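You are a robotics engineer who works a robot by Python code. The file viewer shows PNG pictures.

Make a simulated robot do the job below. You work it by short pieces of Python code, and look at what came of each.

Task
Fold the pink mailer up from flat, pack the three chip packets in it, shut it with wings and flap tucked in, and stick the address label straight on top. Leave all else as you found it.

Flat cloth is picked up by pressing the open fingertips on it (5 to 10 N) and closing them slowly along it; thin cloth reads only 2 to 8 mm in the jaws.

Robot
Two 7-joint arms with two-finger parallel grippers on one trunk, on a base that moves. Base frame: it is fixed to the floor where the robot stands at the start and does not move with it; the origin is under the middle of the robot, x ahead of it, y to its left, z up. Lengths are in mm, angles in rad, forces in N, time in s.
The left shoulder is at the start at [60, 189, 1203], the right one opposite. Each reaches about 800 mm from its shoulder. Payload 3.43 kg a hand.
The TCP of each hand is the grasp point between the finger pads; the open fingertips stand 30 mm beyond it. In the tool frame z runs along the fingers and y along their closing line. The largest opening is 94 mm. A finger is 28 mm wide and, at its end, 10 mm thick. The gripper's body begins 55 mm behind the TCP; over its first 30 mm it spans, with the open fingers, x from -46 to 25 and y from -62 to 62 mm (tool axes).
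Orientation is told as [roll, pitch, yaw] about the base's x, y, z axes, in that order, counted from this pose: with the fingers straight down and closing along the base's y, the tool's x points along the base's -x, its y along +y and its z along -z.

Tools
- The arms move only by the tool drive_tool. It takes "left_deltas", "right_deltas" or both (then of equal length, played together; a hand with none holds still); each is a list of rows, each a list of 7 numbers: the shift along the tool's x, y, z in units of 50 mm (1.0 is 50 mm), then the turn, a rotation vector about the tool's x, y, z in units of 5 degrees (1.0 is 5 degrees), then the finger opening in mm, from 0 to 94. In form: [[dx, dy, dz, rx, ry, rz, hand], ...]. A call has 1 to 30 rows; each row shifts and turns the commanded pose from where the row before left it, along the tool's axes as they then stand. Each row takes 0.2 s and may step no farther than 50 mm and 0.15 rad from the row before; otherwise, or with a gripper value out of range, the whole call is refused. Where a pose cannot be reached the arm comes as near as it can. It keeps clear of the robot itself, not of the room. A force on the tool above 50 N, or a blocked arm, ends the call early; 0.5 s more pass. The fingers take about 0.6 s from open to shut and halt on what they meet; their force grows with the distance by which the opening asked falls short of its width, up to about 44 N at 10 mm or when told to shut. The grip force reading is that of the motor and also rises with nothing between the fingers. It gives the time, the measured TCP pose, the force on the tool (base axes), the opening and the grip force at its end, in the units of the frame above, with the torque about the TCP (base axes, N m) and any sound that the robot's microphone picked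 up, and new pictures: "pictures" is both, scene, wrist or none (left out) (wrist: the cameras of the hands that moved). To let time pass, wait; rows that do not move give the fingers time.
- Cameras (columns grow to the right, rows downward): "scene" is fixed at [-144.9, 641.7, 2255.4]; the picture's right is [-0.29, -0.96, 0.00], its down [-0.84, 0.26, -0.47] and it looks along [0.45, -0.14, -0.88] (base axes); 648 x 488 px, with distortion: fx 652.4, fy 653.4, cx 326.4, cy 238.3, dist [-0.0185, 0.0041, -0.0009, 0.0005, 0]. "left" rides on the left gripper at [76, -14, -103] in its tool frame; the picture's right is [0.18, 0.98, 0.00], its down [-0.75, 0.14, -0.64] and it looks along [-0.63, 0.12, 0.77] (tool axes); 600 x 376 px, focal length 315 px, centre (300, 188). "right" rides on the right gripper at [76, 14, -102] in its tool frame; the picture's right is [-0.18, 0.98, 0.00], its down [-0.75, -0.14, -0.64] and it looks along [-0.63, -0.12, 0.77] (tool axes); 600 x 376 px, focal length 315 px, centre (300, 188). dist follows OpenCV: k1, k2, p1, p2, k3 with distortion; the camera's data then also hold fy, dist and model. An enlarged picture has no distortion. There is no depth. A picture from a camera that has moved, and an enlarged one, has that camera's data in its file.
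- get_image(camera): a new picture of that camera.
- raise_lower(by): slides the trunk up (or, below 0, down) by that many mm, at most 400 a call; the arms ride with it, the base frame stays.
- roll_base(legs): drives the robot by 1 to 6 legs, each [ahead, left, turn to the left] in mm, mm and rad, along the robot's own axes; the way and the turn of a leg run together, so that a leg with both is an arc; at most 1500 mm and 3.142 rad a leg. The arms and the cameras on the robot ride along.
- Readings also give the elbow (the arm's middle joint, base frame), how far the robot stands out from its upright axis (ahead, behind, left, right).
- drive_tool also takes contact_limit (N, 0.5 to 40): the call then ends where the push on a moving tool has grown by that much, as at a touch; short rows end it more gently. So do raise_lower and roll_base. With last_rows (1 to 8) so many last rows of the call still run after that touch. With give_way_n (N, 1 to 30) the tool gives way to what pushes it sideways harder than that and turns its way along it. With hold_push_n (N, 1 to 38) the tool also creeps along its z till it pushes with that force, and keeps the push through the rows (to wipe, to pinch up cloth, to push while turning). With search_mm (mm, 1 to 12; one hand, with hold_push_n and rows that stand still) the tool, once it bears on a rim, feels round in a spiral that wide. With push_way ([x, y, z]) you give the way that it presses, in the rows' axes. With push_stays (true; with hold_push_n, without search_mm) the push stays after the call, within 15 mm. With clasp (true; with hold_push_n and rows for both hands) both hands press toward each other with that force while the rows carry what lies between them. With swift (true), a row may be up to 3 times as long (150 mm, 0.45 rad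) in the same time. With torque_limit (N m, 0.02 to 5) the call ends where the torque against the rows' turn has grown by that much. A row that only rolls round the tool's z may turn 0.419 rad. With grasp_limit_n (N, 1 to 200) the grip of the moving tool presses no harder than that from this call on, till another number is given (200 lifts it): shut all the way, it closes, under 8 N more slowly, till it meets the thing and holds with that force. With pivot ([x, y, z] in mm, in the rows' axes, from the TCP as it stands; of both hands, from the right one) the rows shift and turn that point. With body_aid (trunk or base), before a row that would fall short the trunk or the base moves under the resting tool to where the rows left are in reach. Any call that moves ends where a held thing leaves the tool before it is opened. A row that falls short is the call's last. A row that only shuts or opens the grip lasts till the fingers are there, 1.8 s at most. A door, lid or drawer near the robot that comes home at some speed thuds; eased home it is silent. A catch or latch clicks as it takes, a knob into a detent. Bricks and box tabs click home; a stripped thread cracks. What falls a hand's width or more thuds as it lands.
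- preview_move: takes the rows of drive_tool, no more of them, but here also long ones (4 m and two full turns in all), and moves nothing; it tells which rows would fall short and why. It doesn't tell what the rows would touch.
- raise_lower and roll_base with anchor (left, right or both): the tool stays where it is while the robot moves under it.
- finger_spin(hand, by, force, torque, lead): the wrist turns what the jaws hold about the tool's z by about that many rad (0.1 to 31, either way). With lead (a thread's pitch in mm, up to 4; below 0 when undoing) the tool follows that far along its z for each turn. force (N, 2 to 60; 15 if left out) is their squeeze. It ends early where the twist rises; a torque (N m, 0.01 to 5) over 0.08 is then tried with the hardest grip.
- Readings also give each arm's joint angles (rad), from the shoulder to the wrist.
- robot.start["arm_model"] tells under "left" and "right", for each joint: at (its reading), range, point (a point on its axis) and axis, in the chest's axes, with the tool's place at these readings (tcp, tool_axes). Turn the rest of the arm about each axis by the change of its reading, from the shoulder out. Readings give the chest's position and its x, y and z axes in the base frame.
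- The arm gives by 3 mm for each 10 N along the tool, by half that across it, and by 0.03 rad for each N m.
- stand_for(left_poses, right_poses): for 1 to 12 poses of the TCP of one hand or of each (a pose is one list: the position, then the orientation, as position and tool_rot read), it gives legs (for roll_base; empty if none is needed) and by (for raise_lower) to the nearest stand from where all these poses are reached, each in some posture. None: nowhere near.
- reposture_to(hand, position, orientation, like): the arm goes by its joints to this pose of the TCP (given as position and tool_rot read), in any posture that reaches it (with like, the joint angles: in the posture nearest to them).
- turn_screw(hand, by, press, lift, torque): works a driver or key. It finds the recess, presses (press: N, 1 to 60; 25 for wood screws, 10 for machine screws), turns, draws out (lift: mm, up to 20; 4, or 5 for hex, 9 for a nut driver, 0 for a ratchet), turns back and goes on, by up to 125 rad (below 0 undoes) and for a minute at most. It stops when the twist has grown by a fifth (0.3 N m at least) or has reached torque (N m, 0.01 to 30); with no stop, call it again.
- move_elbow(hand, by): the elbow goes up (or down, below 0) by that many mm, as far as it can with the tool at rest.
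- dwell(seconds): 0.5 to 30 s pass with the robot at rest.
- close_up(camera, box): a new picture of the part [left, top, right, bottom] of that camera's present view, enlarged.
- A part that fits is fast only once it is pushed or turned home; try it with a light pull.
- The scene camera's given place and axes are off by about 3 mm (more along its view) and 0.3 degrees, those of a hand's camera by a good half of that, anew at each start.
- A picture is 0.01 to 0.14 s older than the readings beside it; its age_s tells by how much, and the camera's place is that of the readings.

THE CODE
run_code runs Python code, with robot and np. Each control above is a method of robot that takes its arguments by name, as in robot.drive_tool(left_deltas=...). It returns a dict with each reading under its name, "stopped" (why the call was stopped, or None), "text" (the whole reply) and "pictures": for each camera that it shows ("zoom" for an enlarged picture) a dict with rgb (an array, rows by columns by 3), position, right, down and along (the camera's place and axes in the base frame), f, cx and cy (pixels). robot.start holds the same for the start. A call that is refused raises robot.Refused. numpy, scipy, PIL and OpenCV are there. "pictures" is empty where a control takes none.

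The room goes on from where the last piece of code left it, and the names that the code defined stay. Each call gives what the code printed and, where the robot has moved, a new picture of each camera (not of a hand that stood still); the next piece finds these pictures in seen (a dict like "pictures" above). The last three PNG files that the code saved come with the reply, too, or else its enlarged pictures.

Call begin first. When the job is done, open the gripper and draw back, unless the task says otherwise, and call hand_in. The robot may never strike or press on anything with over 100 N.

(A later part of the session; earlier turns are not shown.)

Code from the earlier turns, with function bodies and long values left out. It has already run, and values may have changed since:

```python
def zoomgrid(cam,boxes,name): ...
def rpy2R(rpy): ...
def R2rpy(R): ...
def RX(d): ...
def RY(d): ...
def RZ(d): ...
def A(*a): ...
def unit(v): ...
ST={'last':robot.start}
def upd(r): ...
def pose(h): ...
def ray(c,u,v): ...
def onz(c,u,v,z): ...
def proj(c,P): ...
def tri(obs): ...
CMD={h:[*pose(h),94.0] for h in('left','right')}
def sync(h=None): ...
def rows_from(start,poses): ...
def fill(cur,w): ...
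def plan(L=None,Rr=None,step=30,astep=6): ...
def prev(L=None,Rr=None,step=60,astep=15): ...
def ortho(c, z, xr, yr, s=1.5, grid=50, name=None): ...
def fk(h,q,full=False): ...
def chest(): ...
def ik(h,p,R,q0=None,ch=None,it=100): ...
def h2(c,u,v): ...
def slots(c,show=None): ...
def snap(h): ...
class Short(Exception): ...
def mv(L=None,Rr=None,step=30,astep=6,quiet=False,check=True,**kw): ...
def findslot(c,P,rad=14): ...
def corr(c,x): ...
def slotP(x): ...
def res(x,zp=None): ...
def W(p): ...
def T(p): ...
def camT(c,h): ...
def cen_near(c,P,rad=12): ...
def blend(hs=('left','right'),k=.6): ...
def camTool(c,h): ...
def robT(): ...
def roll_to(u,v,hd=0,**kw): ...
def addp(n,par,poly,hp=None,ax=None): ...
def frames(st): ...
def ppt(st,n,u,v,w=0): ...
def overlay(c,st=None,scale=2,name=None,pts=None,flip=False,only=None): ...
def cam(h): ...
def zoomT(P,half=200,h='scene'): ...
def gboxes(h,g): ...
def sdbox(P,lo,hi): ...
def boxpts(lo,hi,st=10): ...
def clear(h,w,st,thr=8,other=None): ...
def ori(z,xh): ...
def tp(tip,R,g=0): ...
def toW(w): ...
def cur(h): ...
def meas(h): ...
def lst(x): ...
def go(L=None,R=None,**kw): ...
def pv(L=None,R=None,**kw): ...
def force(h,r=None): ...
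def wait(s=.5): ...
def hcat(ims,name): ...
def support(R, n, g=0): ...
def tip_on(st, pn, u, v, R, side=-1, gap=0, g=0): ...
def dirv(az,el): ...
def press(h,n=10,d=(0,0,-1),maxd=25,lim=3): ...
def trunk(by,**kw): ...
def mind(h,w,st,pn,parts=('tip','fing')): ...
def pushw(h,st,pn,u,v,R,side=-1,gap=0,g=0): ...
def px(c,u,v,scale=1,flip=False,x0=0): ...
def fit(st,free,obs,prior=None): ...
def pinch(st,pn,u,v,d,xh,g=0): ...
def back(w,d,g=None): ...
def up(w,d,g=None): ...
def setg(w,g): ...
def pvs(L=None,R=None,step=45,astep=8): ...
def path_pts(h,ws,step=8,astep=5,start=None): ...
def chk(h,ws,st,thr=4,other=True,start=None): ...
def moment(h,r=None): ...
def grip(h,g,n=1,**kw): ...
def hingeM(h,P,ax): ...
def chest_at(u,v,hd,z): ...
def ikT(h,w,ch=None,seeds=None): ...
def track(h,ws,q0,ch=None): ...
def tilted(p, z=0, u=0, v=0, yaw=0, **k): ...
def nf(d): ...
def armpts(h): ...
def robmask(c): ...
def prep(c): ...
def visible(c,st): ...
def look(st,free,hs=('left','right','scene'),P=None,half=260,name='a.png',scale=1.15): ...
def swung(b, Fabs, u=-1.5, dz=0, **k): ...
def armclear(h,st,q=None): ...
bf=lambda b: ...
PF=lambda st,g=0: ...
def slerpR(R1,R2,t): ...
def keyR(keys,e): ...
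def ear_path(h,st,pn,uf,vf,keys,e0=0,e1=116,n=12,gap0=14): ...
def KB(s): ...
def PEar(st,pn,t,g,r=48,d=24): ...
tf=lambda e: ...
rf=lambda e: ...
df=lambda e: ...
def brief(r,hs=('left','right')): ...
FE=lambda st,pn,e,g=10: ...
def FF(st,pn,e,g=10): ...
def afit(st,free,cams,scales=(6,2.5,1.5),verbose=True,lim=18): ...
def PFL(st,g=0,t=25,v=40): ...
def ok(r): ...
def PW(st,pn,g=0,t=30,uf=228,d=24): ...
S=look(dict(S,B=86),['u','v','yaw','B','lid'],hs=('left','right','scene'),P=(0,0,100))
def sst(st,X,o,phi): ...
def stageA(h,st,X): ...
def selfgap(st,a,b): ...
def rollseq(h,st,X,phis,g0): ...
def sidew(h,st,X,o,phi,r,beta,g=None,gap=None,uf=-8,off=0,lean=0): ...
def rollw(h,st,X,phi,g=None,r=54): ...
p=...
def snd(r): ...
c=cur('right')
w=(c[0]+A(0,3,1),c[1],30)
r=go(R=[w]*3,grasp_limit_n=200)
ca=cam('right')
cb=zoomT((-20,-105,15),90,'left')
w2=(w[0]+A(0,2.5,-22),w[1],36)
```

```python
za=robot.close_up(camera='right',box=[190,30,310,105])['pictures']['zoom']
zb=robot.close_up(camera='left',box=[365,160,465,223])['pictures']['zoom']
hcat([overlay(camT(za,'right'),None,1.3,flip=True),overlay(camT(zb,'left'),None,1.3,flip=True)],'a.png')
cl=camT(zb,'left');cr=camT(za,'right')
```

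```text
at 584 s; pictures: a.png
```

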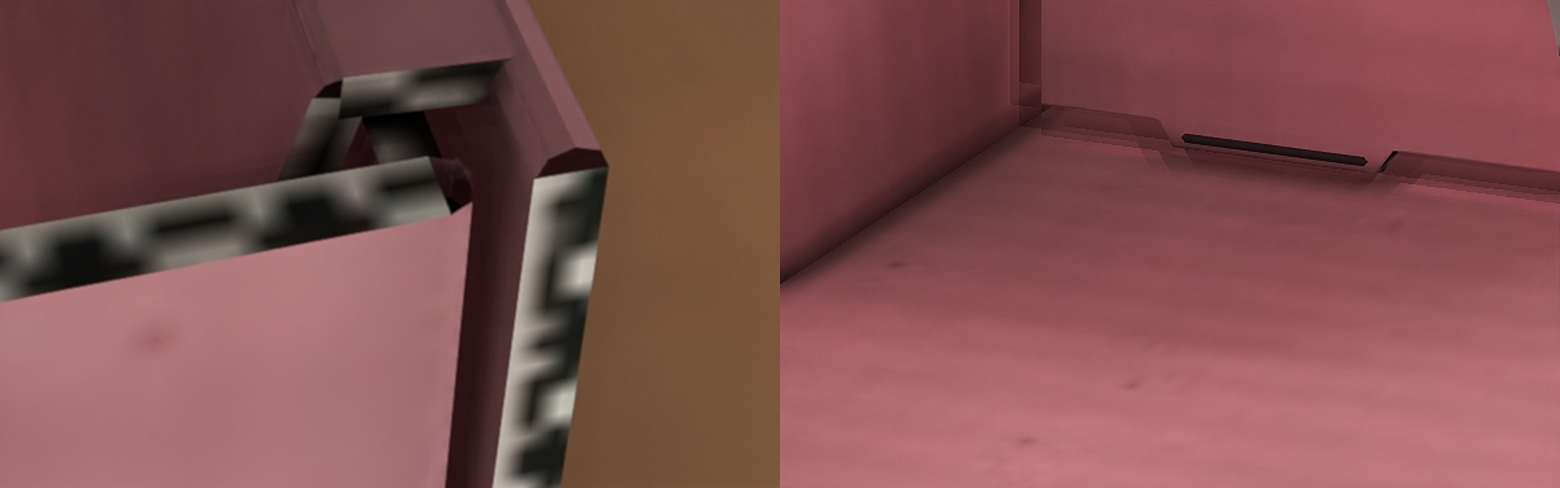

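```python
def wallw(st,X,s_,z,g,lean=10,uf=-5):
    sg=1 if X=='L' else -1;Rb,tb=frames(st)['base']
    R=ori(Rb@A(np.sin(np.radians(lean)),0,-np.cos(np.radians(lean))),Rb@A(-1,0,0))
    return tp(Rb@A(uf,sg*s_,z)+tb,R,g)
ok(go(R=[wallw(S,'R',103,35,44,14)]*2,contact_limit=8))
ok(go(R=[wallw(S,'R',103,22,44,12),wallw(S,'R',103,12,44,10)],step=4,contact_limit=6));blend(('right',))
for g,s_ in((34,103.5),(29,104.5),(24,106),(19,107.5),(12,109),(4,109.5)):
    r=go(R=[wallw(S,'R',s_,12.5,CMD['right'][2]),wallw(S,'R',s_,12.5,g),wallw(S,'R',s_,12.5,g)],quiet=True,contact_limit=15)
    print(g,r['right_width'],r['right_grip_force'],force('right').round(1),force('left').round(1),snd(r))
    if r['stopped'] or np.linalg.norm(force('right'))>15:break
zb=robot.close_up(camera='left',box=[365,160,465,223])['pictures']['zoom']
hcat([overlay(cam('right'),None,1.2,flip=True),overlay(camT(zb,'left'),None,1.2,flip=True)],'a.png')
```

```text
t=584.3 stop=None
  right: tip=[ -23.  -104.    35.9] err=[ 0.9 -2.7  0.9] 0.6deg F=[-0.3  0.6  0.2] w=44.1 q=[-0.28  0.49  1.02  1.52  0.57 -0.15 -0.29]
t=586.3 stop=None
  right: tip=[ -22.3 -105.1   12.1] err=[ 1.6 -3.9  0.2] 0.5deg F=[ 0.6  0.  -0.7] w=44.1 q=[-0.26  0.64  0.91  1.5   0.61 -0.09 -0.35]
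34 34.2 0.2 [-0.2  0.1  0.2] [ 0.  -0.6  1.2] []
29 29.4 2.2 [-0.6  3.6  0.5] [ 0.8 -3.5  1.8] []
24 24.4 5.1 [-1.2  3.9  1.3] [ 0.5 -5.   1.2] []
19 21.4 7.4 [-1.   4.4  2. ] [ 0.9 -5.   1.8] []
12 15.7 13.8 [-0.1  2.9  1.7] [ 0.  -3.2  1.6] []
4 12.7 32.5 [-0.6  1.3  3. ] [-0.2 -2.1  1.8] []
at 593 s; pictures: scene, right, a.png
```

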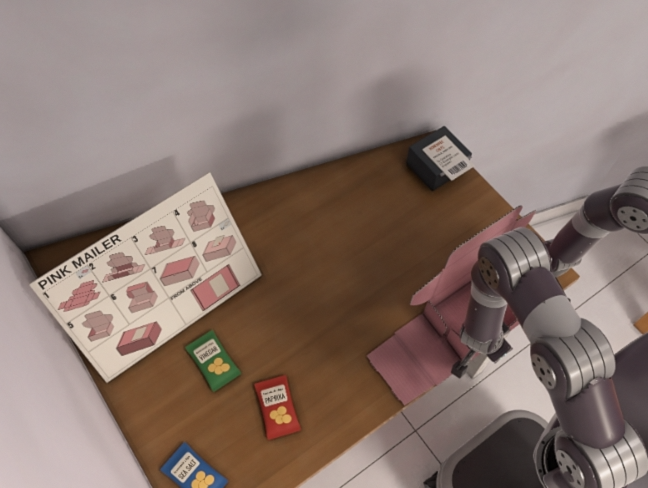

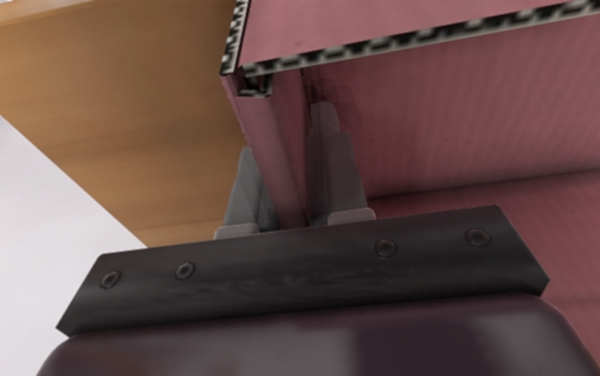

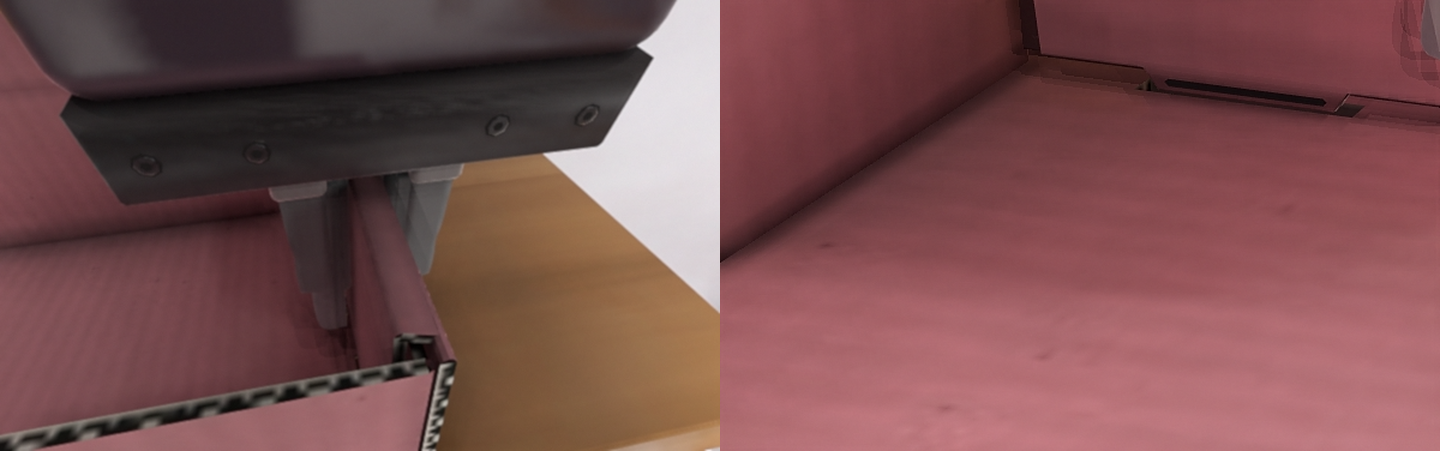

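```python
r=go(R=[wallw(S,'R',109.5,12.5,0)]*3,quiet=True);print(r['right_width'],snd(r))
r=go(R=[wallw(S,'R',109.5,12.5,18)]*4,quiet=True);print(r['right_width'],r['right_grip_force'],force('right').round(1),snd(r))
zb=robot.close_up(camera='left',box=[365,160,465,223])['pictures']['zoom'];ia=overlay(camT(zb,'left'),None,1.2,flip=True)
r=go(R=[wallw(S,'R',109,12.5,30)]*4,quiet=True);print(r['right_width'],r['right_grip_force'],force('right').round(1),snd(r))
wait(2)
zb=robot.close_up(camera='left',box=[365,160,465,223])['pictures']['zoom']
hcat([ia,overlay(camT(zb,'left'),None,1.2,flip=True)],'a.png')
za=robot.close_up(camera='right',box=[200,40,360,140])['pictures']['zoom'];overlay(camT(za,'right'),None,1.3,'b.png',flip=True)
print(r['text'])
```

```text
12.7 []
17.8 1.6 [-0.2  1.9  0.6] []
30.1 0.0 [0.1 0.1 0.2] []
t: 596.8
left_position: [210.8, 153.8, 901.7]
left_tool_rot: [0.013, -0.434, -1.252]
left_force: [-0.4, -0.3, 1.1]
left_mean force: [-0.16, -0.25, 1.41]
left_moment: [-0.02, -0.03, -0.03]
left_width: 7.1
left_grip_force: 43.9
left_joint angles: [-0.195, 0.946, 0.33, 2.047, -1.014, -0.506, -0.407]
left_elbow: [194.1, 238.4, 1359.9]
right_position: [321.8, 22.7, 881.9]
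right_tool_rot: [-0.006, -0.179, 0.33]
right_force: [-0.5, -0.2, -0.4]
right_mean force: [0.08, 0.15, 0.19]
right_moment: [-0.01, 0.01, -0.02]
right_width: 30.1
right_grip_force: 0.0
right_joint angles: [-0.251, 0.613, 0.958, 1.475, 0.574, -0.091, -0.328]
right_elbow: [231.6, -22.2, 1351.8]
right joints allow a turn about the tool's z of: [5.585, -2.967]
trunk travel left (down, up): [-827.0, 163.0]
robot x, y, heading: [-92.5, 0.7, 0.329]
stands out: [434.0, 260.0, 266.0, 269.0]
chest position: [-89.7, 0.5, 1254.9]
chest axes: [[0.9467, 0.322, -0.0017], [-0.322, 0.9467, 0.0], [0.0016, 0.0006, 1.0]]
stops so far: 1, the hardest at 51 N
at 599 s; pictures: scene, right, a.png, b.png
```

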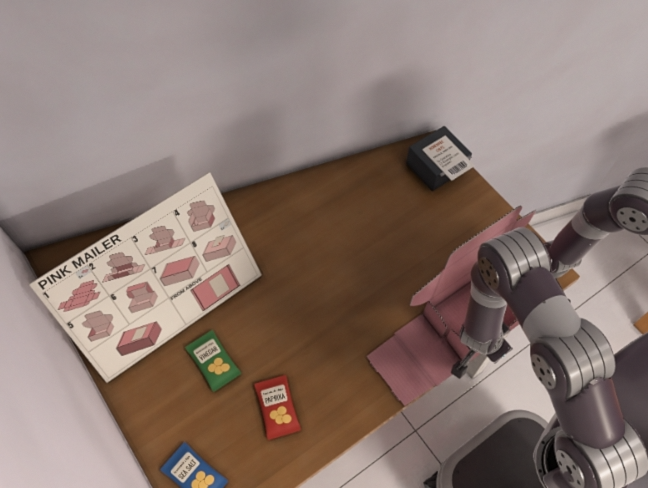

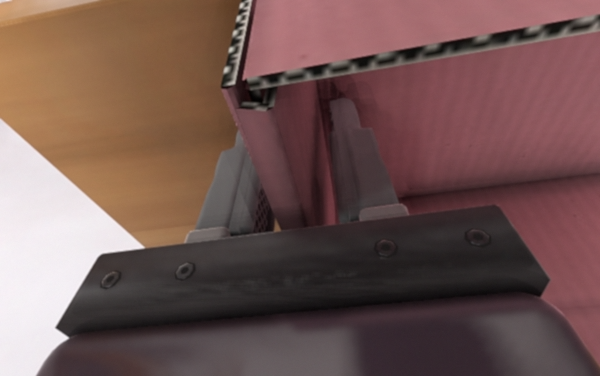

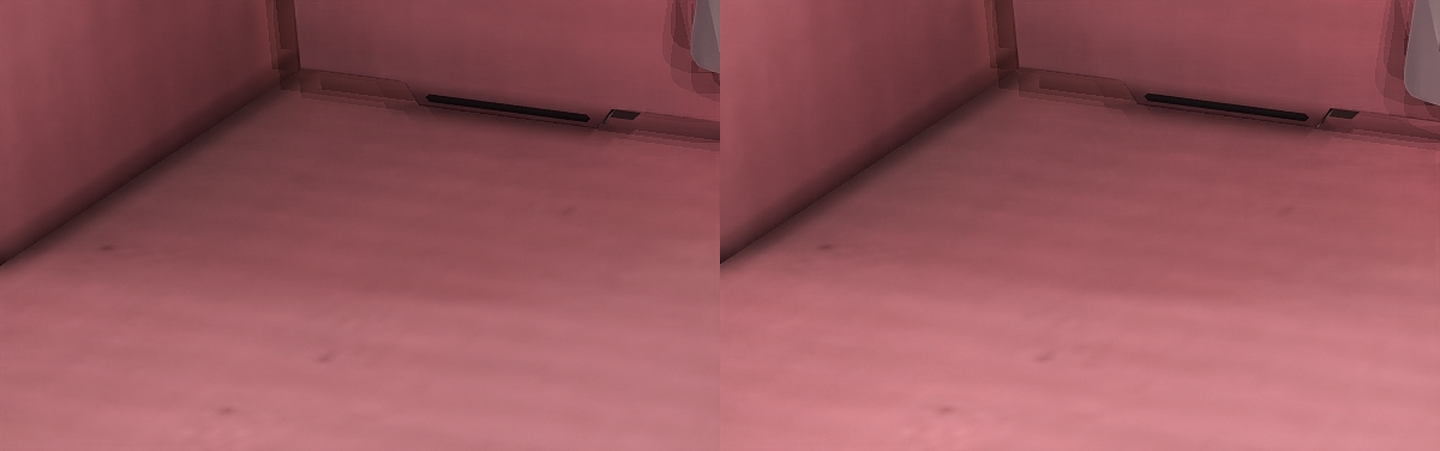

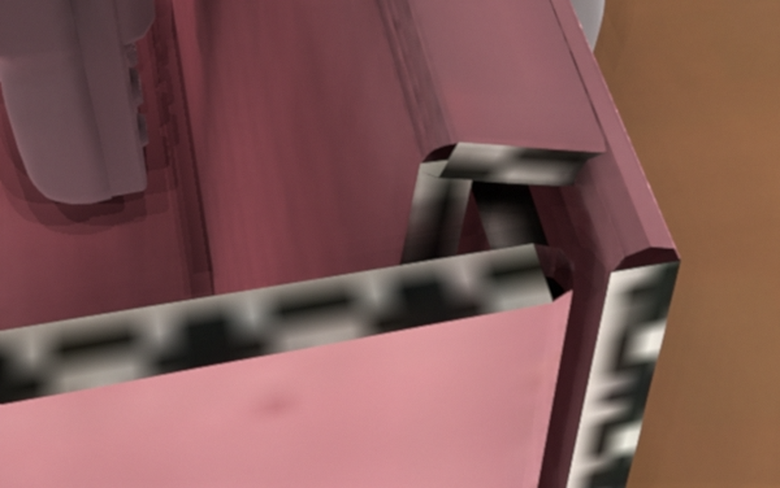

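```python
def wallw(st,X,s_,z,g,lean=10,uf=-5,beta=0):
    sg=1 if X=='L' else -1;Rb,tb=frames(st)['base'];be=np.radians(beta);le=np.radians(lean)
    R=ori(Rb@A(np.sin(le),-sg*np.sin(be)*np.cos(le),-np.cos(be)*np.cos(le)),Rb@A(-1,0,0))
    return tp(Rb@A(uf,sg*s_,z)+tb,R,g)
print(clear('right',wallw(S,'R',114,13,34,8,-12,-5),sst(S,'R',89,176),5,cur('left')))
ok(go(R=[wallw(S,'R',109,13,36,8,-12,0)]*2,quiet=True,contact_limit=8))
ok(go(R=[wallw(S,'R',114,13,36,8,-12,-5)]*2,contact_limit=8));blend(('right',))
for g in(28,24,20,16.5,13):
    r=go(R=[wallw(S,'R',114,13,g,8,-12,-5)]*3,quiet=True)
    print(g,r['right_width'],r['right_grip_force'],force('right').round(1),moment('right').round(2),force('left').round(1),snd(r))
    if snd(r) or np.linalg.norm(force('right'))>15:break
zb=robot.close_up(camera='left',box=[365,160,465,223])['pictures']['zoom']
hcat([overlay(cam('right'),None,1.2,flip=True),overlay(camT(zb,'left'),None,1.2,flip=True)],'a.png')
```

```text
{'tip+:iR': 2.9}
t=600.7 stop=None
  right: tip=[ -30.8 -112.7   13.6] err=[-0.1 -0.6  0.6] 0.2deg F=[0.2 0.  0.1] w=36.2 q=[-0.3   0.86  0.5   1.78  0.83 -0.17 -0.55]
28 28.1 0.9 [0. 1. 0.] [ 0.05 -0.01  0.01] [-0.3 -0.4  1.1] []
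24 24.2 1.2 [-0.6  2.1  0. ] [0.03 0.   0.  ] [ 0.2 -1.9  1.6] []
20 20.7 1.2 [-0.3  2.2  0.6] [ 0.09 -0.02  0.  ] [ 0.1 -2.3  2.1] []
16.5 17.1 2.5 [-0.1  1.6  0.1] [ 0.11 -0.02 -0.05] [ 0.  -2.   1.5] []
13 15.6 12.6 [-0.7  2.   0.3] [ 0.49 -0.05 -0.02] [ 0.7 -1.4  2.4] []
at 605 s; pictures: scene, right, a.png
```

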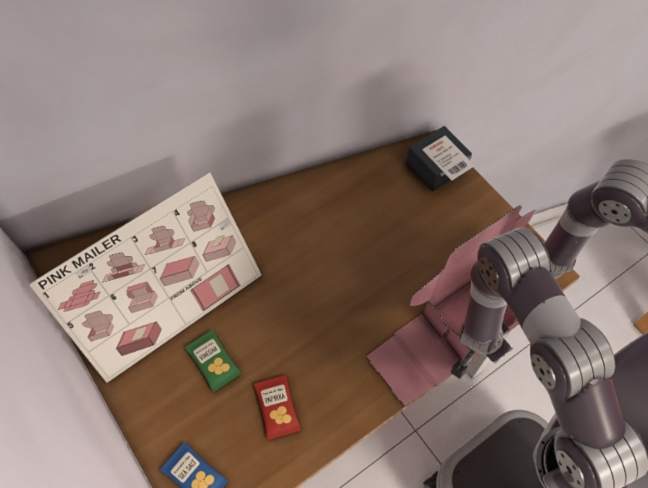

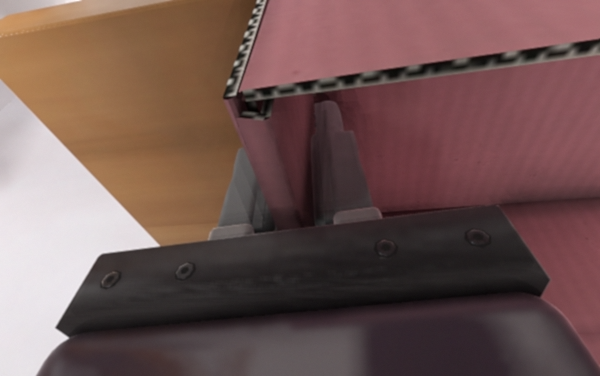

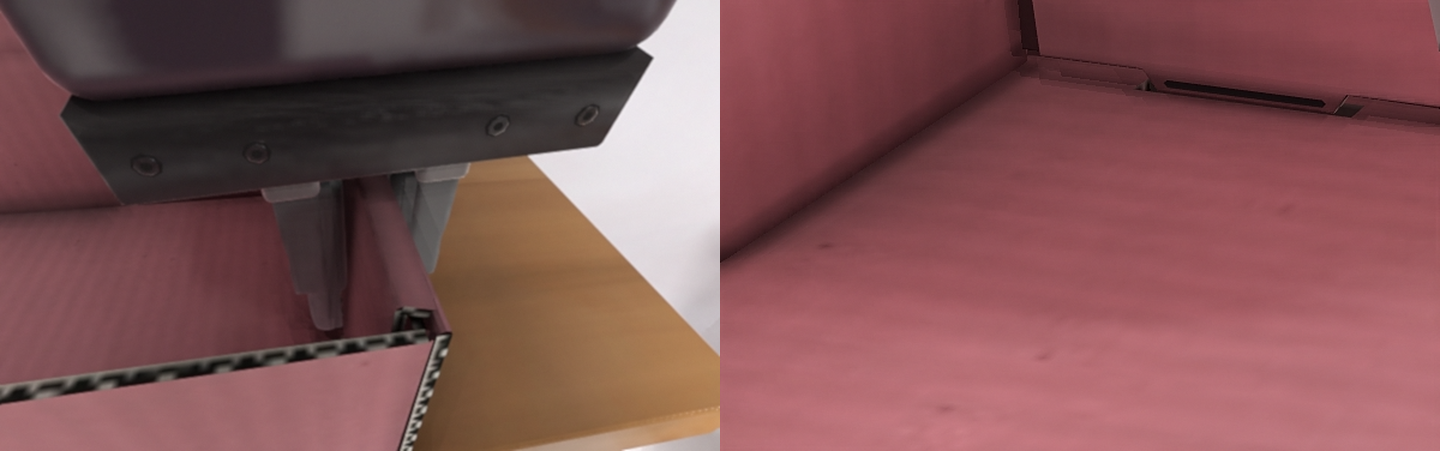

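```python
for z in(11.5,10,8.5,7,5.5):
    r=go(R=[wallw(S,'R',114,z,13,8,-12,-5)]*3,quiet=True)
    m=meas('right');print(z,(m[0]+30*m[1][:,2]).round(1),r['right_width'],r['right_grip_force'],force('right').round(1),force('left').round(1),snd(r))
    if snd(r) or np.linalg.norm(force('right'))>22:break
zb=robot.close_up(camera='left',box=[365,160,465,223])['pictures']['zoom']
hcat([overlay(cam('right'),None,1.2,flip=True),overlay(camT(zb,'left'),None,1.2,flip=True)],'a.png')
```

```text
11.5 [ -29.  -110.2   13. ] 16.0 12.6 [-1.9  2.6  1.9] [ 1.5 -2.5  1.3] []
10 [ -29.2 -110.4   12.6] 16.0 13.4 [-0.8  2.2  6.3] [ 2.  -3.1  1.2] []
8.5 [ -29.2 -110.4   12.6] 16.0 12.8 [-0.   2.4 10.1] [ 1.9 -3.5  1.8] []
7 [ -28.7 -111.5   13.4] 16.0 12.6 [ 0.2  2.3 14.7] [ 2.5 -2.9  1.7] []
5.5 [ -28.4 -109.7   12.3] 16.0 13.0 [-0.6  1.6 17. ] [ 2.2 -3.   0.6] []
at 609 s; pictures: scene, a.png
```

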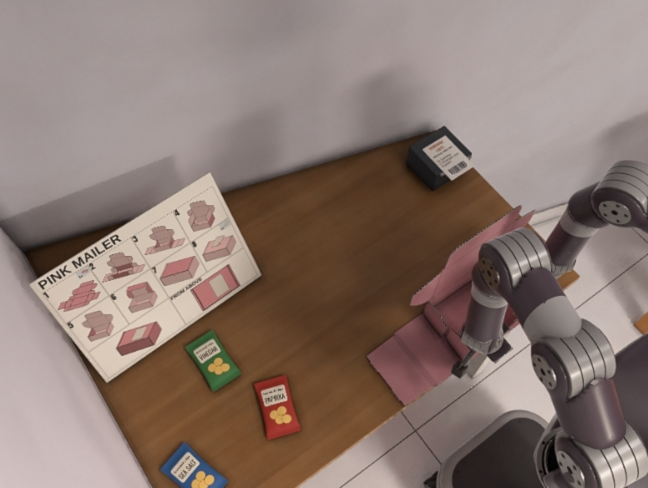

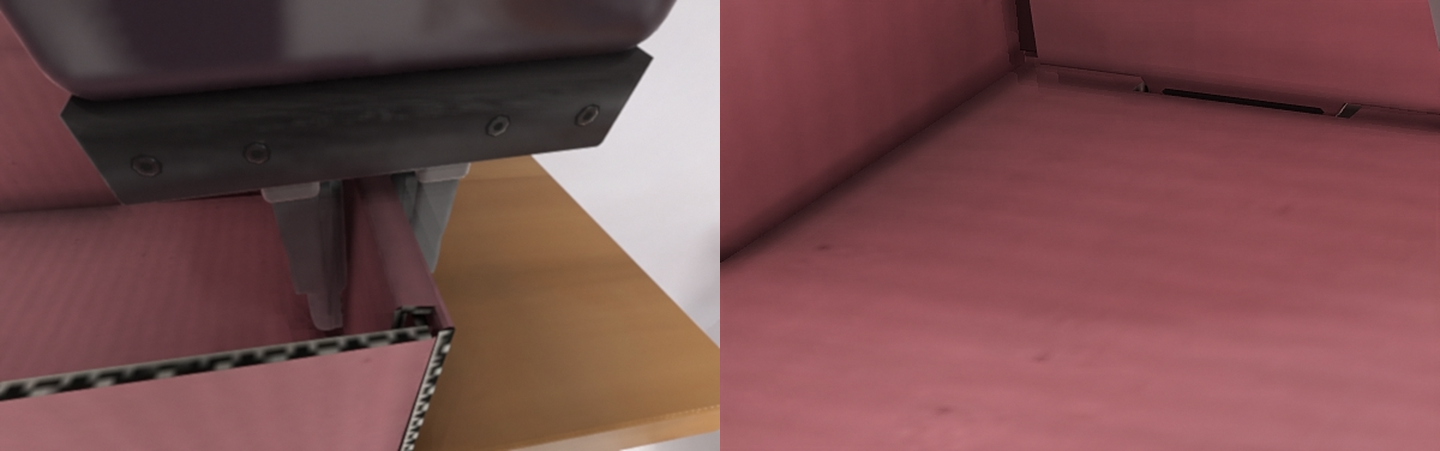

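```python
def foot(box=[365,160,465,223],h='left'): return overlay(camT(robot.close_up(camera=h,box=box)['pictures']['zoom'],h),None,1.2,flip=True)
r=go(R=[wallw(S,'R',114,10,13,8,-12,-5)]*2,quiet=True);print(snd(r))
r=go(R=[wallw(S,'R',113,10.5,21,8,-12,-5)]*3,quiet=True);print(r['right_width'],r['right_grip_force'],force('right').round(1),snd(r));ia=foot()
r=go(R=[wallw(S,'R',113,10.5,34,8,-12,-5)]*3,quiet=True);print(r['right_width'],r['right_grip_force'],force('right').round(1),snd(r));wait(1)
hcat([ia,foot()],'a.png')
za=robot.close_up(camera='right',box=[200,50,360,150])['pictures']['zoom'];overlay(camT(za,'right'),None,1.3,'b.png',flip=True)
```

```text
['heard: click, click']
21.2 0.1 [-0.1 -0.1  0.3] []
34.2 0.1 [ 0.4 -0.1  0.2] []
at 612 s; pictures: scene, right, a.png, b.png
```

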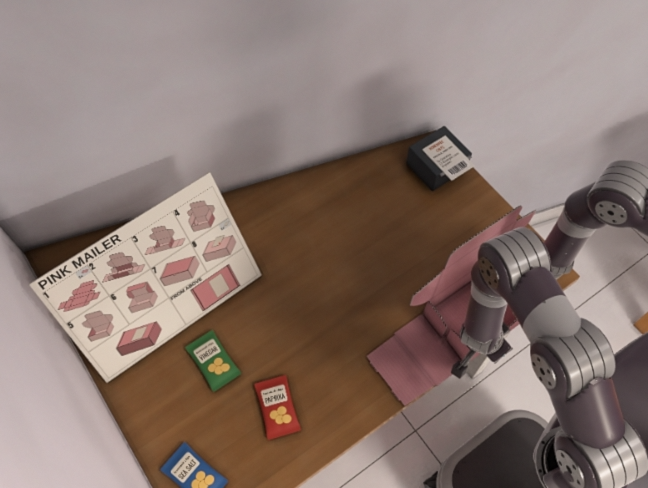

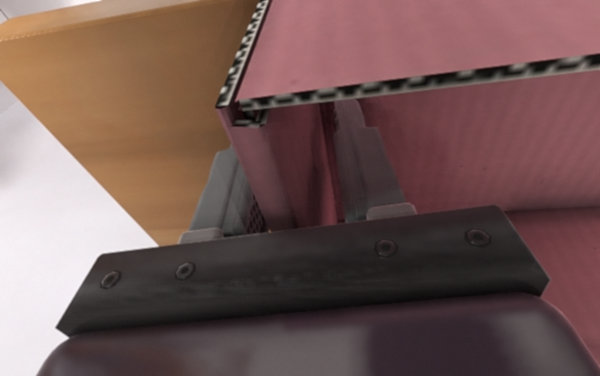

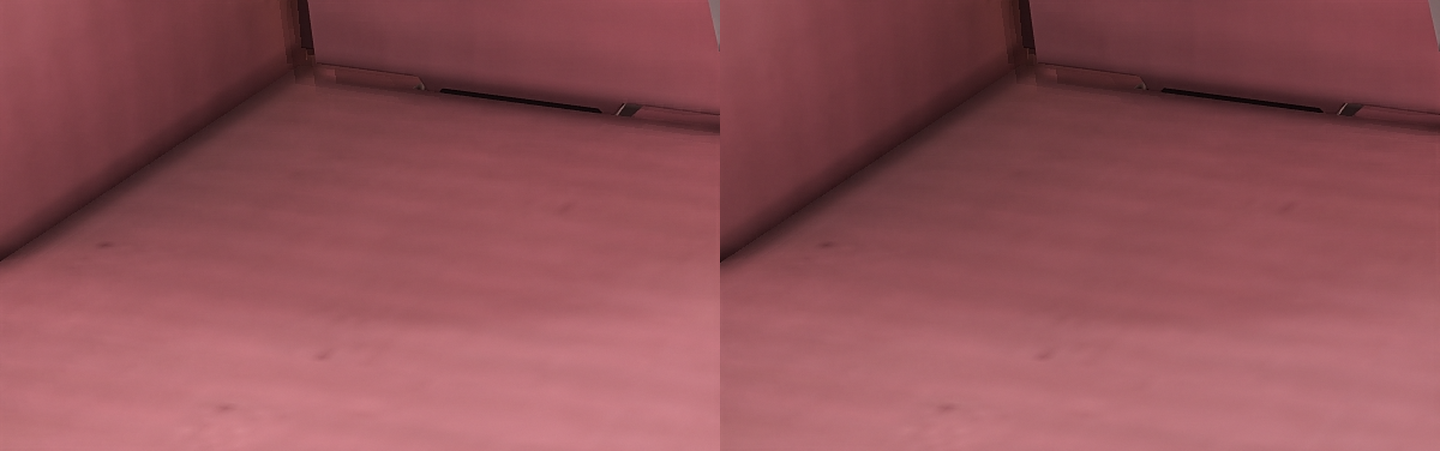

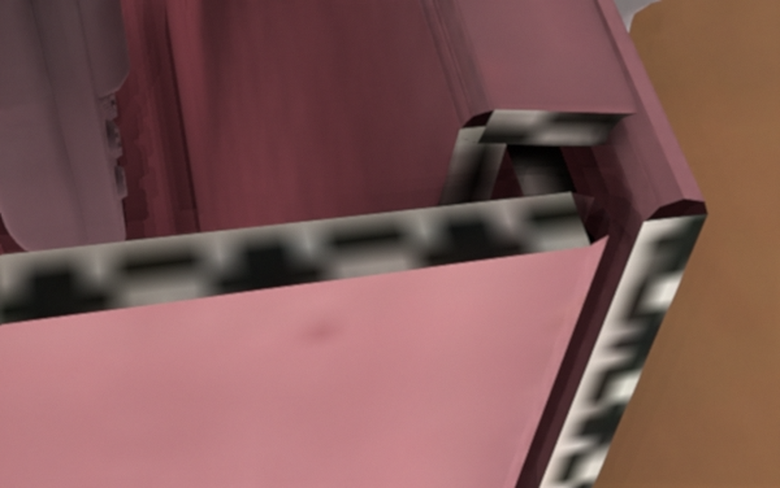

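```python
S=sst(S,'R',90,180)
ok(go(R=[wallw(S,'R',110.5,22,34,12,-8,0)]*2,contact_limit=8));blend(('right',))
r=go(R=[wallw(S,'R',110.5,22,0,12,-8,0)]*4,grasp_limit_n=22);print(r['right_grip_force'])
grip('left',30,2,quiet=True);blend(('left',))
ok(go(L=back(cur('left'),90),step=15,contact_limit=6))
wv=tp((45,290,150),ori(dirv(-90,35),(0,1,0)),60)
ws=[tp((-60,200,130),cur('left')[1],60),wv]
print(chk('left',ws,S,10),pvs(L=ws))
ok(go(L=ws,step=25));blend(('left',))
S=look(S,['u','v','yaw','B','lid','F'],hs=('left','right','scene'),P=(0,0,100))
```

```text
t=613.1 stop=None
  right: tip=[ -25.6 -110.5   21.4] err=[ 1.3 -1.7 -0.5] 0.6deg F=[-0.1 -1.   1.1] w=34.2 q=[-0.25  0.59  0.93  1.55  0.42 -0.15 -0.16]
t=614.3 stop=None
  right: tip=[ -26.4 -108.    22.8] err=[0.3 0.5 0.9] 0.3deg F=[-0.   0.4 -0.1] w=14.2 q=[-0.25  0.57  0.97  1.53  0.38 -0.14 -0.13]
0.4
t=620.3 stop=None
  left: tip=[-95.9  77.3 116.5] err=[-0.7 -1.6 -0.2] 0.1deg F=[ 0.5 -0.7 -0.1] w=29.9 q=[-0.07  0.73  0.19  2.29 -1.34 -0.44 -0.18]
{} ok
t=623.6 stop=None
  left: tip=[ 44.2 289.6 148.1] err=[-0.8 -0.4 -1.9] 0.2deg F=[ 0.3  0.9 -0.4] w=59.7 q=[ 0.61  1.38 -0.21  1.34 -2.39 -1.39  0.52]
{'u': -20.6, 'v': 3.6, 'yaw': 0.2, 'B': 91.1, 'lid': -0.0, 'F': 90.7} inl 0.8 1333
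at 624 s; pictures: scene, right, left, a.png, scene_a.png
```

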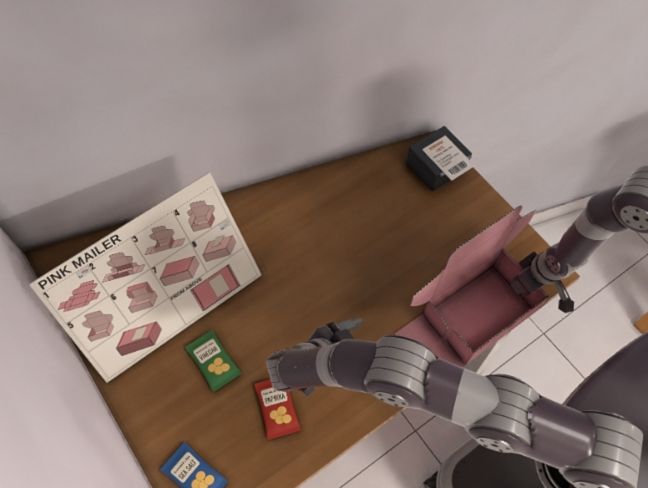

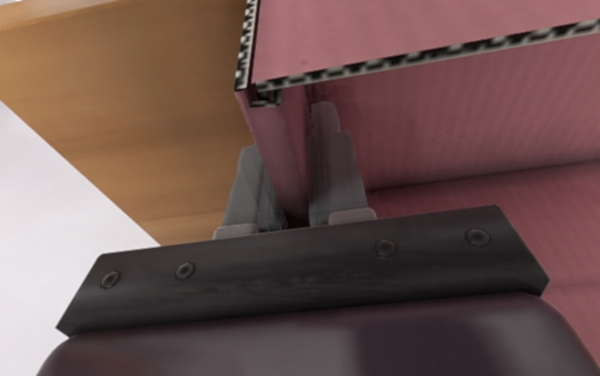

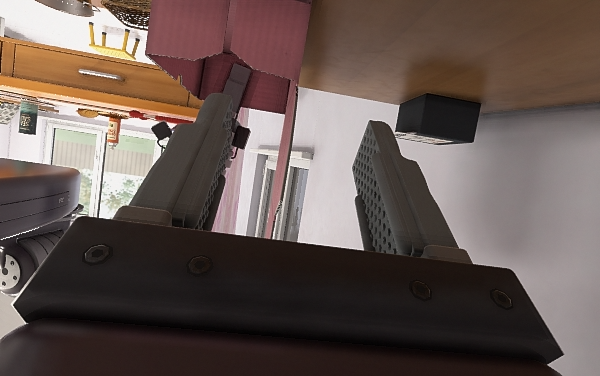

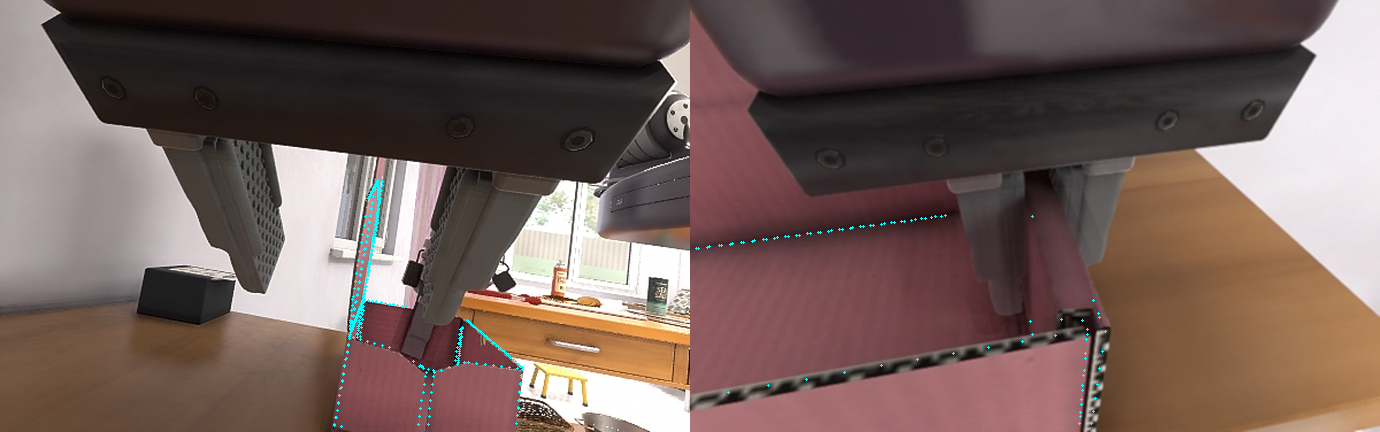

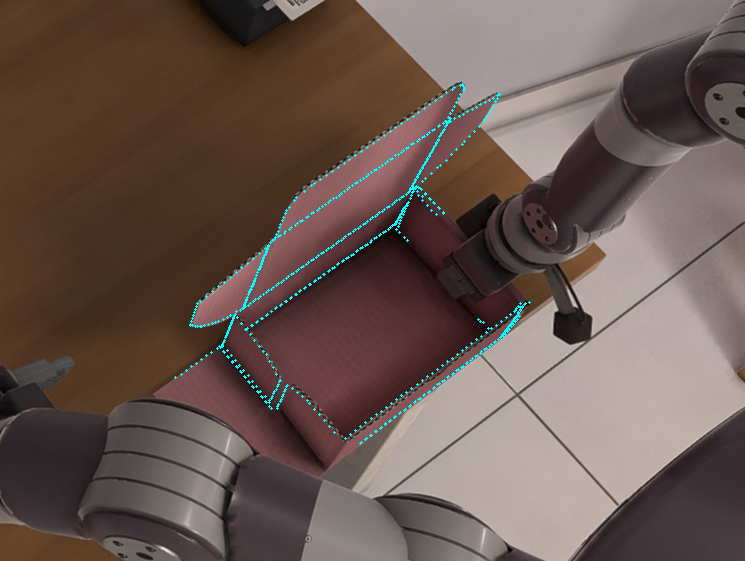

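```python
print(ST['last']['right_width'],ST['last']['right_grip_force'])
S.update(u=-20.3,v=3,yaw=.2,B=91,lid=-.5,F=90.5)
def rolled(st,a):
    R1=RZ(st['yaw']);R2=R1@RX(a);P=A(0,-115,0);t=A(st['u'],st['v'],0)+R1@P-R2@P
    return dict(st,u=t[0],v=t[1],z=t[2],roll=a)
def rigid(w,s0,s1):
    R0_,t0=frames(s0)['base'];R1,t1=frames(s1)['base'];Q=R1@R0_.T
    return (Q@(w[0]-t0)+t1,Q@w[1],w[2])
WR=cur('right')
wsA,sA=stageA('left',S,'L')
w00=sidew('left',S,'L',15,0,58,57,0);print(w00[0]+30*w00[1][:,2],clear('left',w00,rolled(S,9),15))
pre=[tp((10,320,120),cur('left')[1],0),(w00[0]+A(0,55,30),w00[1],0),(w00[0]+A(0,45,2),w00[1],0),w00]
print(chk('left',pre,rolled(S,9),6),pvs(L=pre+wsA[2:]))
ok(go(L=pre[:3],step=25));blend(('left',))
ok(go(R=[rigid(WR,S,rolled(S,a)) for a in(3,6,9.5)],contact_limit=10))
s=look(rolled(S,9),[],hs=('left','right'))
```

```text
13.3 21.1
[-29.211 264.009  22.879] {'fing-:iL': 10.7, 'tip+:table': 14.5}
{} ok
t=628.4 stop=None
  left: tip=[-29.2 306.9  25.2] err=[-0.1 -2.   0.3] 0.3deg F=[-0.3  0.5  0.4] w=0.1 q=[ 0.74  1.62 -0.1   1.21 -2.44 -1.3   1.88]
t=629.5 stop=None
  right: tip=[ -27.7 -111.3   22.1] err=[-1.   1.1 -0.1] 0.4deg F=[ 0.5 -0.3  0.7] w=13.3 q=[-0.12  0.61  0.91  1.61 -0.56 -0.25  0.7 ]
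at 629 s; pictures: scene, right, left, a.png
```

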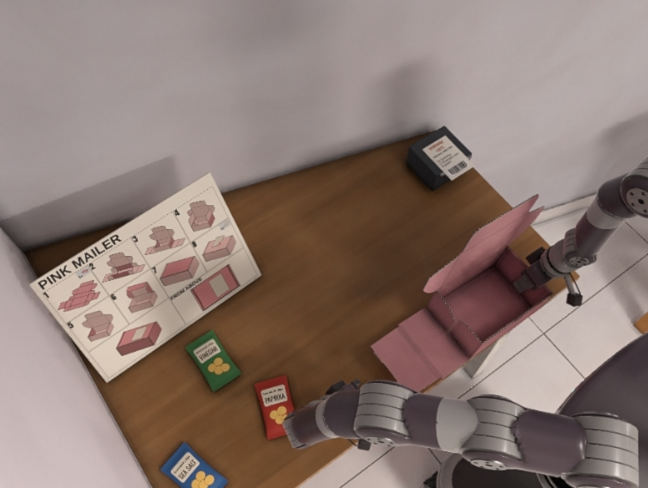

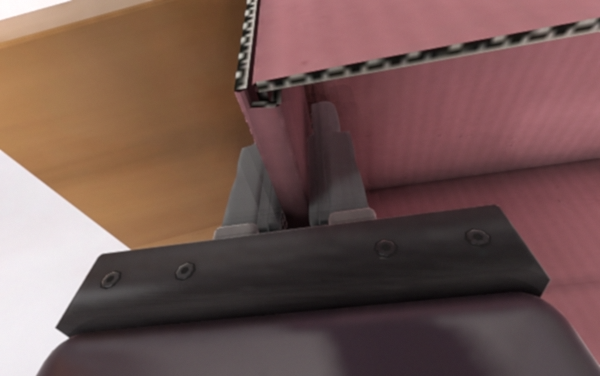

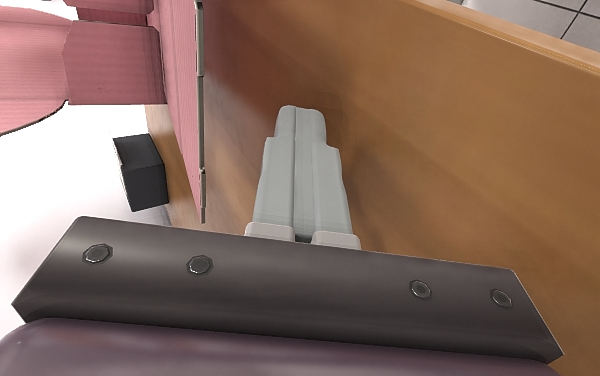

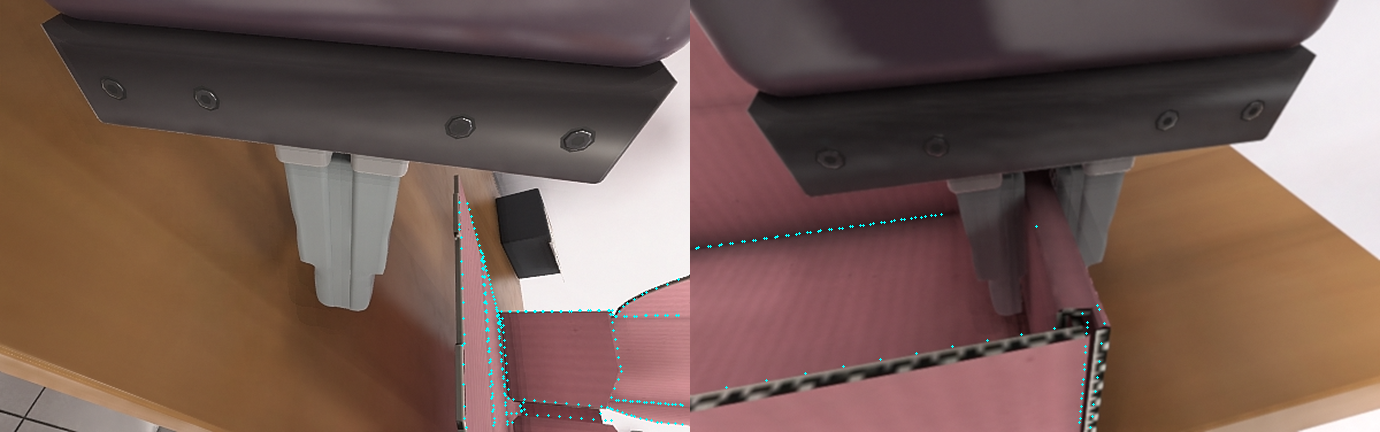

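```python
ok(go(L=w00,step=8,contact_limit=5))
ok(go(R=[rigid(WR,S,rolled(S,a)) for a in(6,3,0)]+[up(WR,-1)],contact_limit=10,grasp_limit_n=32))
r=go(L=wsA[2:5],step=10,contact_limit=8);brief(r,('right',));ok(r)
s=look(sst(S,'L',36,19),['u','v','yaw','roll','B','oL'],hs=('left','right','scene'),P=(0,100,100))
print([round(selfgap(sst(s,'L',o,p),'iL','wL'),1) for o,p in((55,20),(65,25),(75,25),(85,25))])
```

```text
t=631.6 stop=None
  left: tip=[-29.1 264.   23.6] err=[ 0.  -0.   0.7] 0.3deg F=[ 0.7  0.2 -1.1] w=0.1 q=[ 0.66  1.53 -0.04  1.36 -2.35 -1.19  1.81]
t=632.9 stop=None
  right: tip=[ -25.6 -106.5   22.2] err=[1.  2.  1.2] 0.3deg F=[0.5 0.3 2.1] w=13.2 q=[-0.25  0.52  1.04  1.48  0.44 -0.12 -0.18]
t=636.6 stop=None
  left: tip=[-28.5 223.3  88.7] err=[0.4 0.4 0.7] 0.4deg F=[-0.5  1.1  0. ] w=0.1 q=[ 0.52  1.14  0.03  1.77 -2.24 -0.92  1.79]
t=636.6 stop=None
  right: tip=[ -25.9 -107.7   22.2] err=[0.8 0.8 1.2] 0.1deg F=[ 0.8 -0.8  3.3] w=13.2 q=[-0.25  0.53  1.03  1.48  0.44 -0.12 -0.19]
{'u': -19.2, 'v': 2.5, 'yaw': 0.1, 'roll': 0.1, 'B': 91.2, 'oL': 35.6} inl 0.77 1055
[np.float64(8.8), np.float64(2.4), np.float64(1.7), np.float64(1.5)]
at 637 s; pictures: scene, right, left, a.png, scene_a.png
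```

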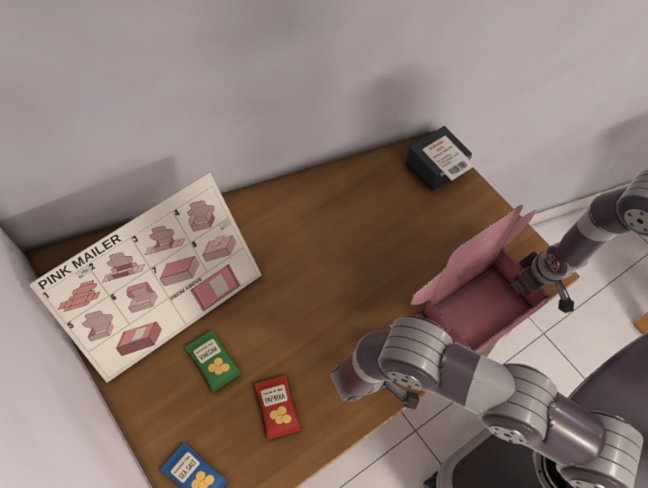

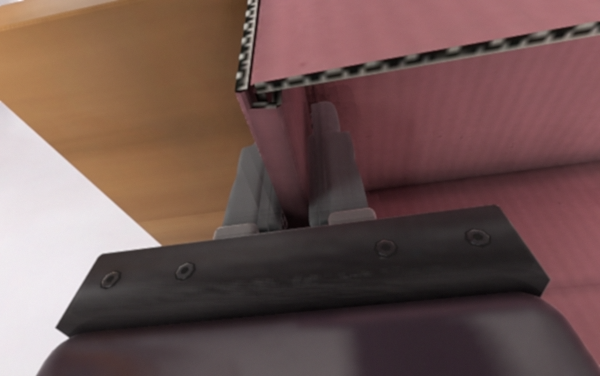

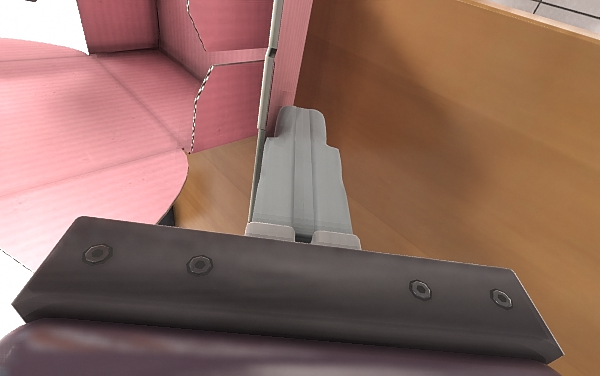

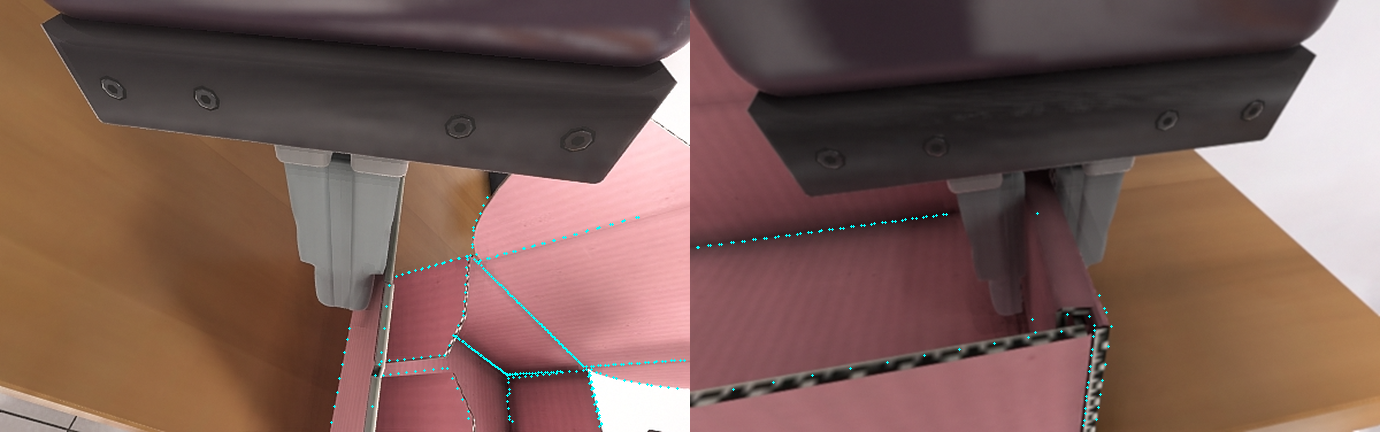

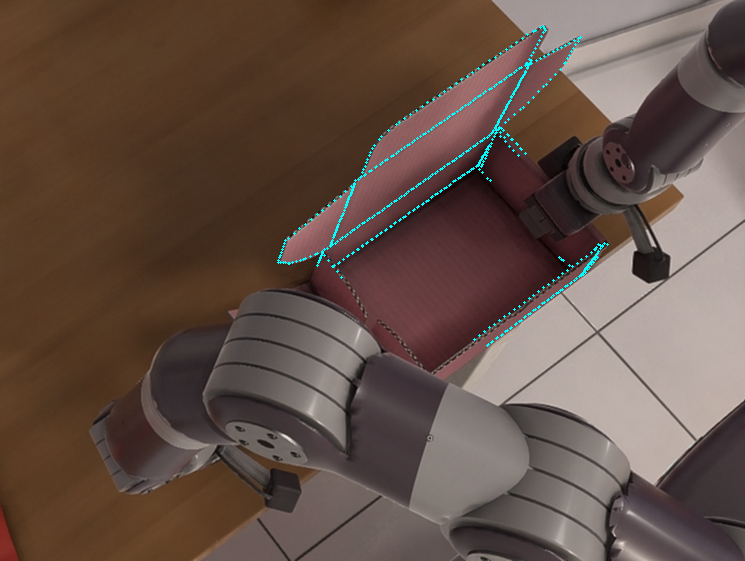

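```python
S.update(u=-19.6,v=2.6,yaw=.1)
for w in path_pts('left',wsA[5:],step=13,astep=6):
    r=go(L=[w,w],contact_limit=5,quiet=True);print(np.round(w[0]+30*w[1][:,2]),force('left').round(1),force('right').round(1))
    if r['stopped'] or np.linalg.norm(force('left'))>5:break
s=look(sst(S,'L',87,38),['oL','sL','B'],hs=('left','right','scene'),P=(0,100,100))
```

```text
[-29. 214.  96.] [0.1 0.9 0.2] [1.6 0.1 3.2]
[-29. 206. 103.] [-0.2  0.7 -0.1] [ 1.4 -1.1  2.2]
[-29. 198. 111.] [0.3 1.1 0.9] [ 0.8 -0.5  3.6]
[-29. 190. 116.] [-0.   1.2 -0.6] [ 0.5 -0.1  1.2]
[-29. 181. 120.] [-0.3  1.8  0.1] [0.2 0.3 2.2]
[-29. 173. 125.] [-0.7  1.6 -0.2] [-0.1 -1.2  2.1]
[-29. 164. 129.] [-0.1  0.4 -0.2] [-0.5 -0.8  2.3]
[-29. 155. 132.] [0.6 1.1 0.1] [-0.8 -0.7  2.2]
[-29. 146. 136.] [-0.2  0.4  0.1] [ 0.2 -0.7  3. ]
[-29. 136. 137.] [-1.   0.9 -0.2] [0.8 1.  2.6]
[-29. 126. 138.] [0.1 0.5 0.6] [ 0.2 -0.1  2.5]
[-29. 116. 140.] [ 0.9  0.6 -0.3] [-0.3 -0.4  2.8]
[-29. 106. 138.] [0.6 0.2 0.2] [0.8 0.1 3.5]
[-29.  96. 137.] [0.3 1.6 0.3] [ 0.1 -1.4  2. ]
{'oL': 86.3, 'sL': 20.7, 'B': 91.5} inl 0.79 541
at 649 s; pictures: scene, left, a.png, scene_a.png
```

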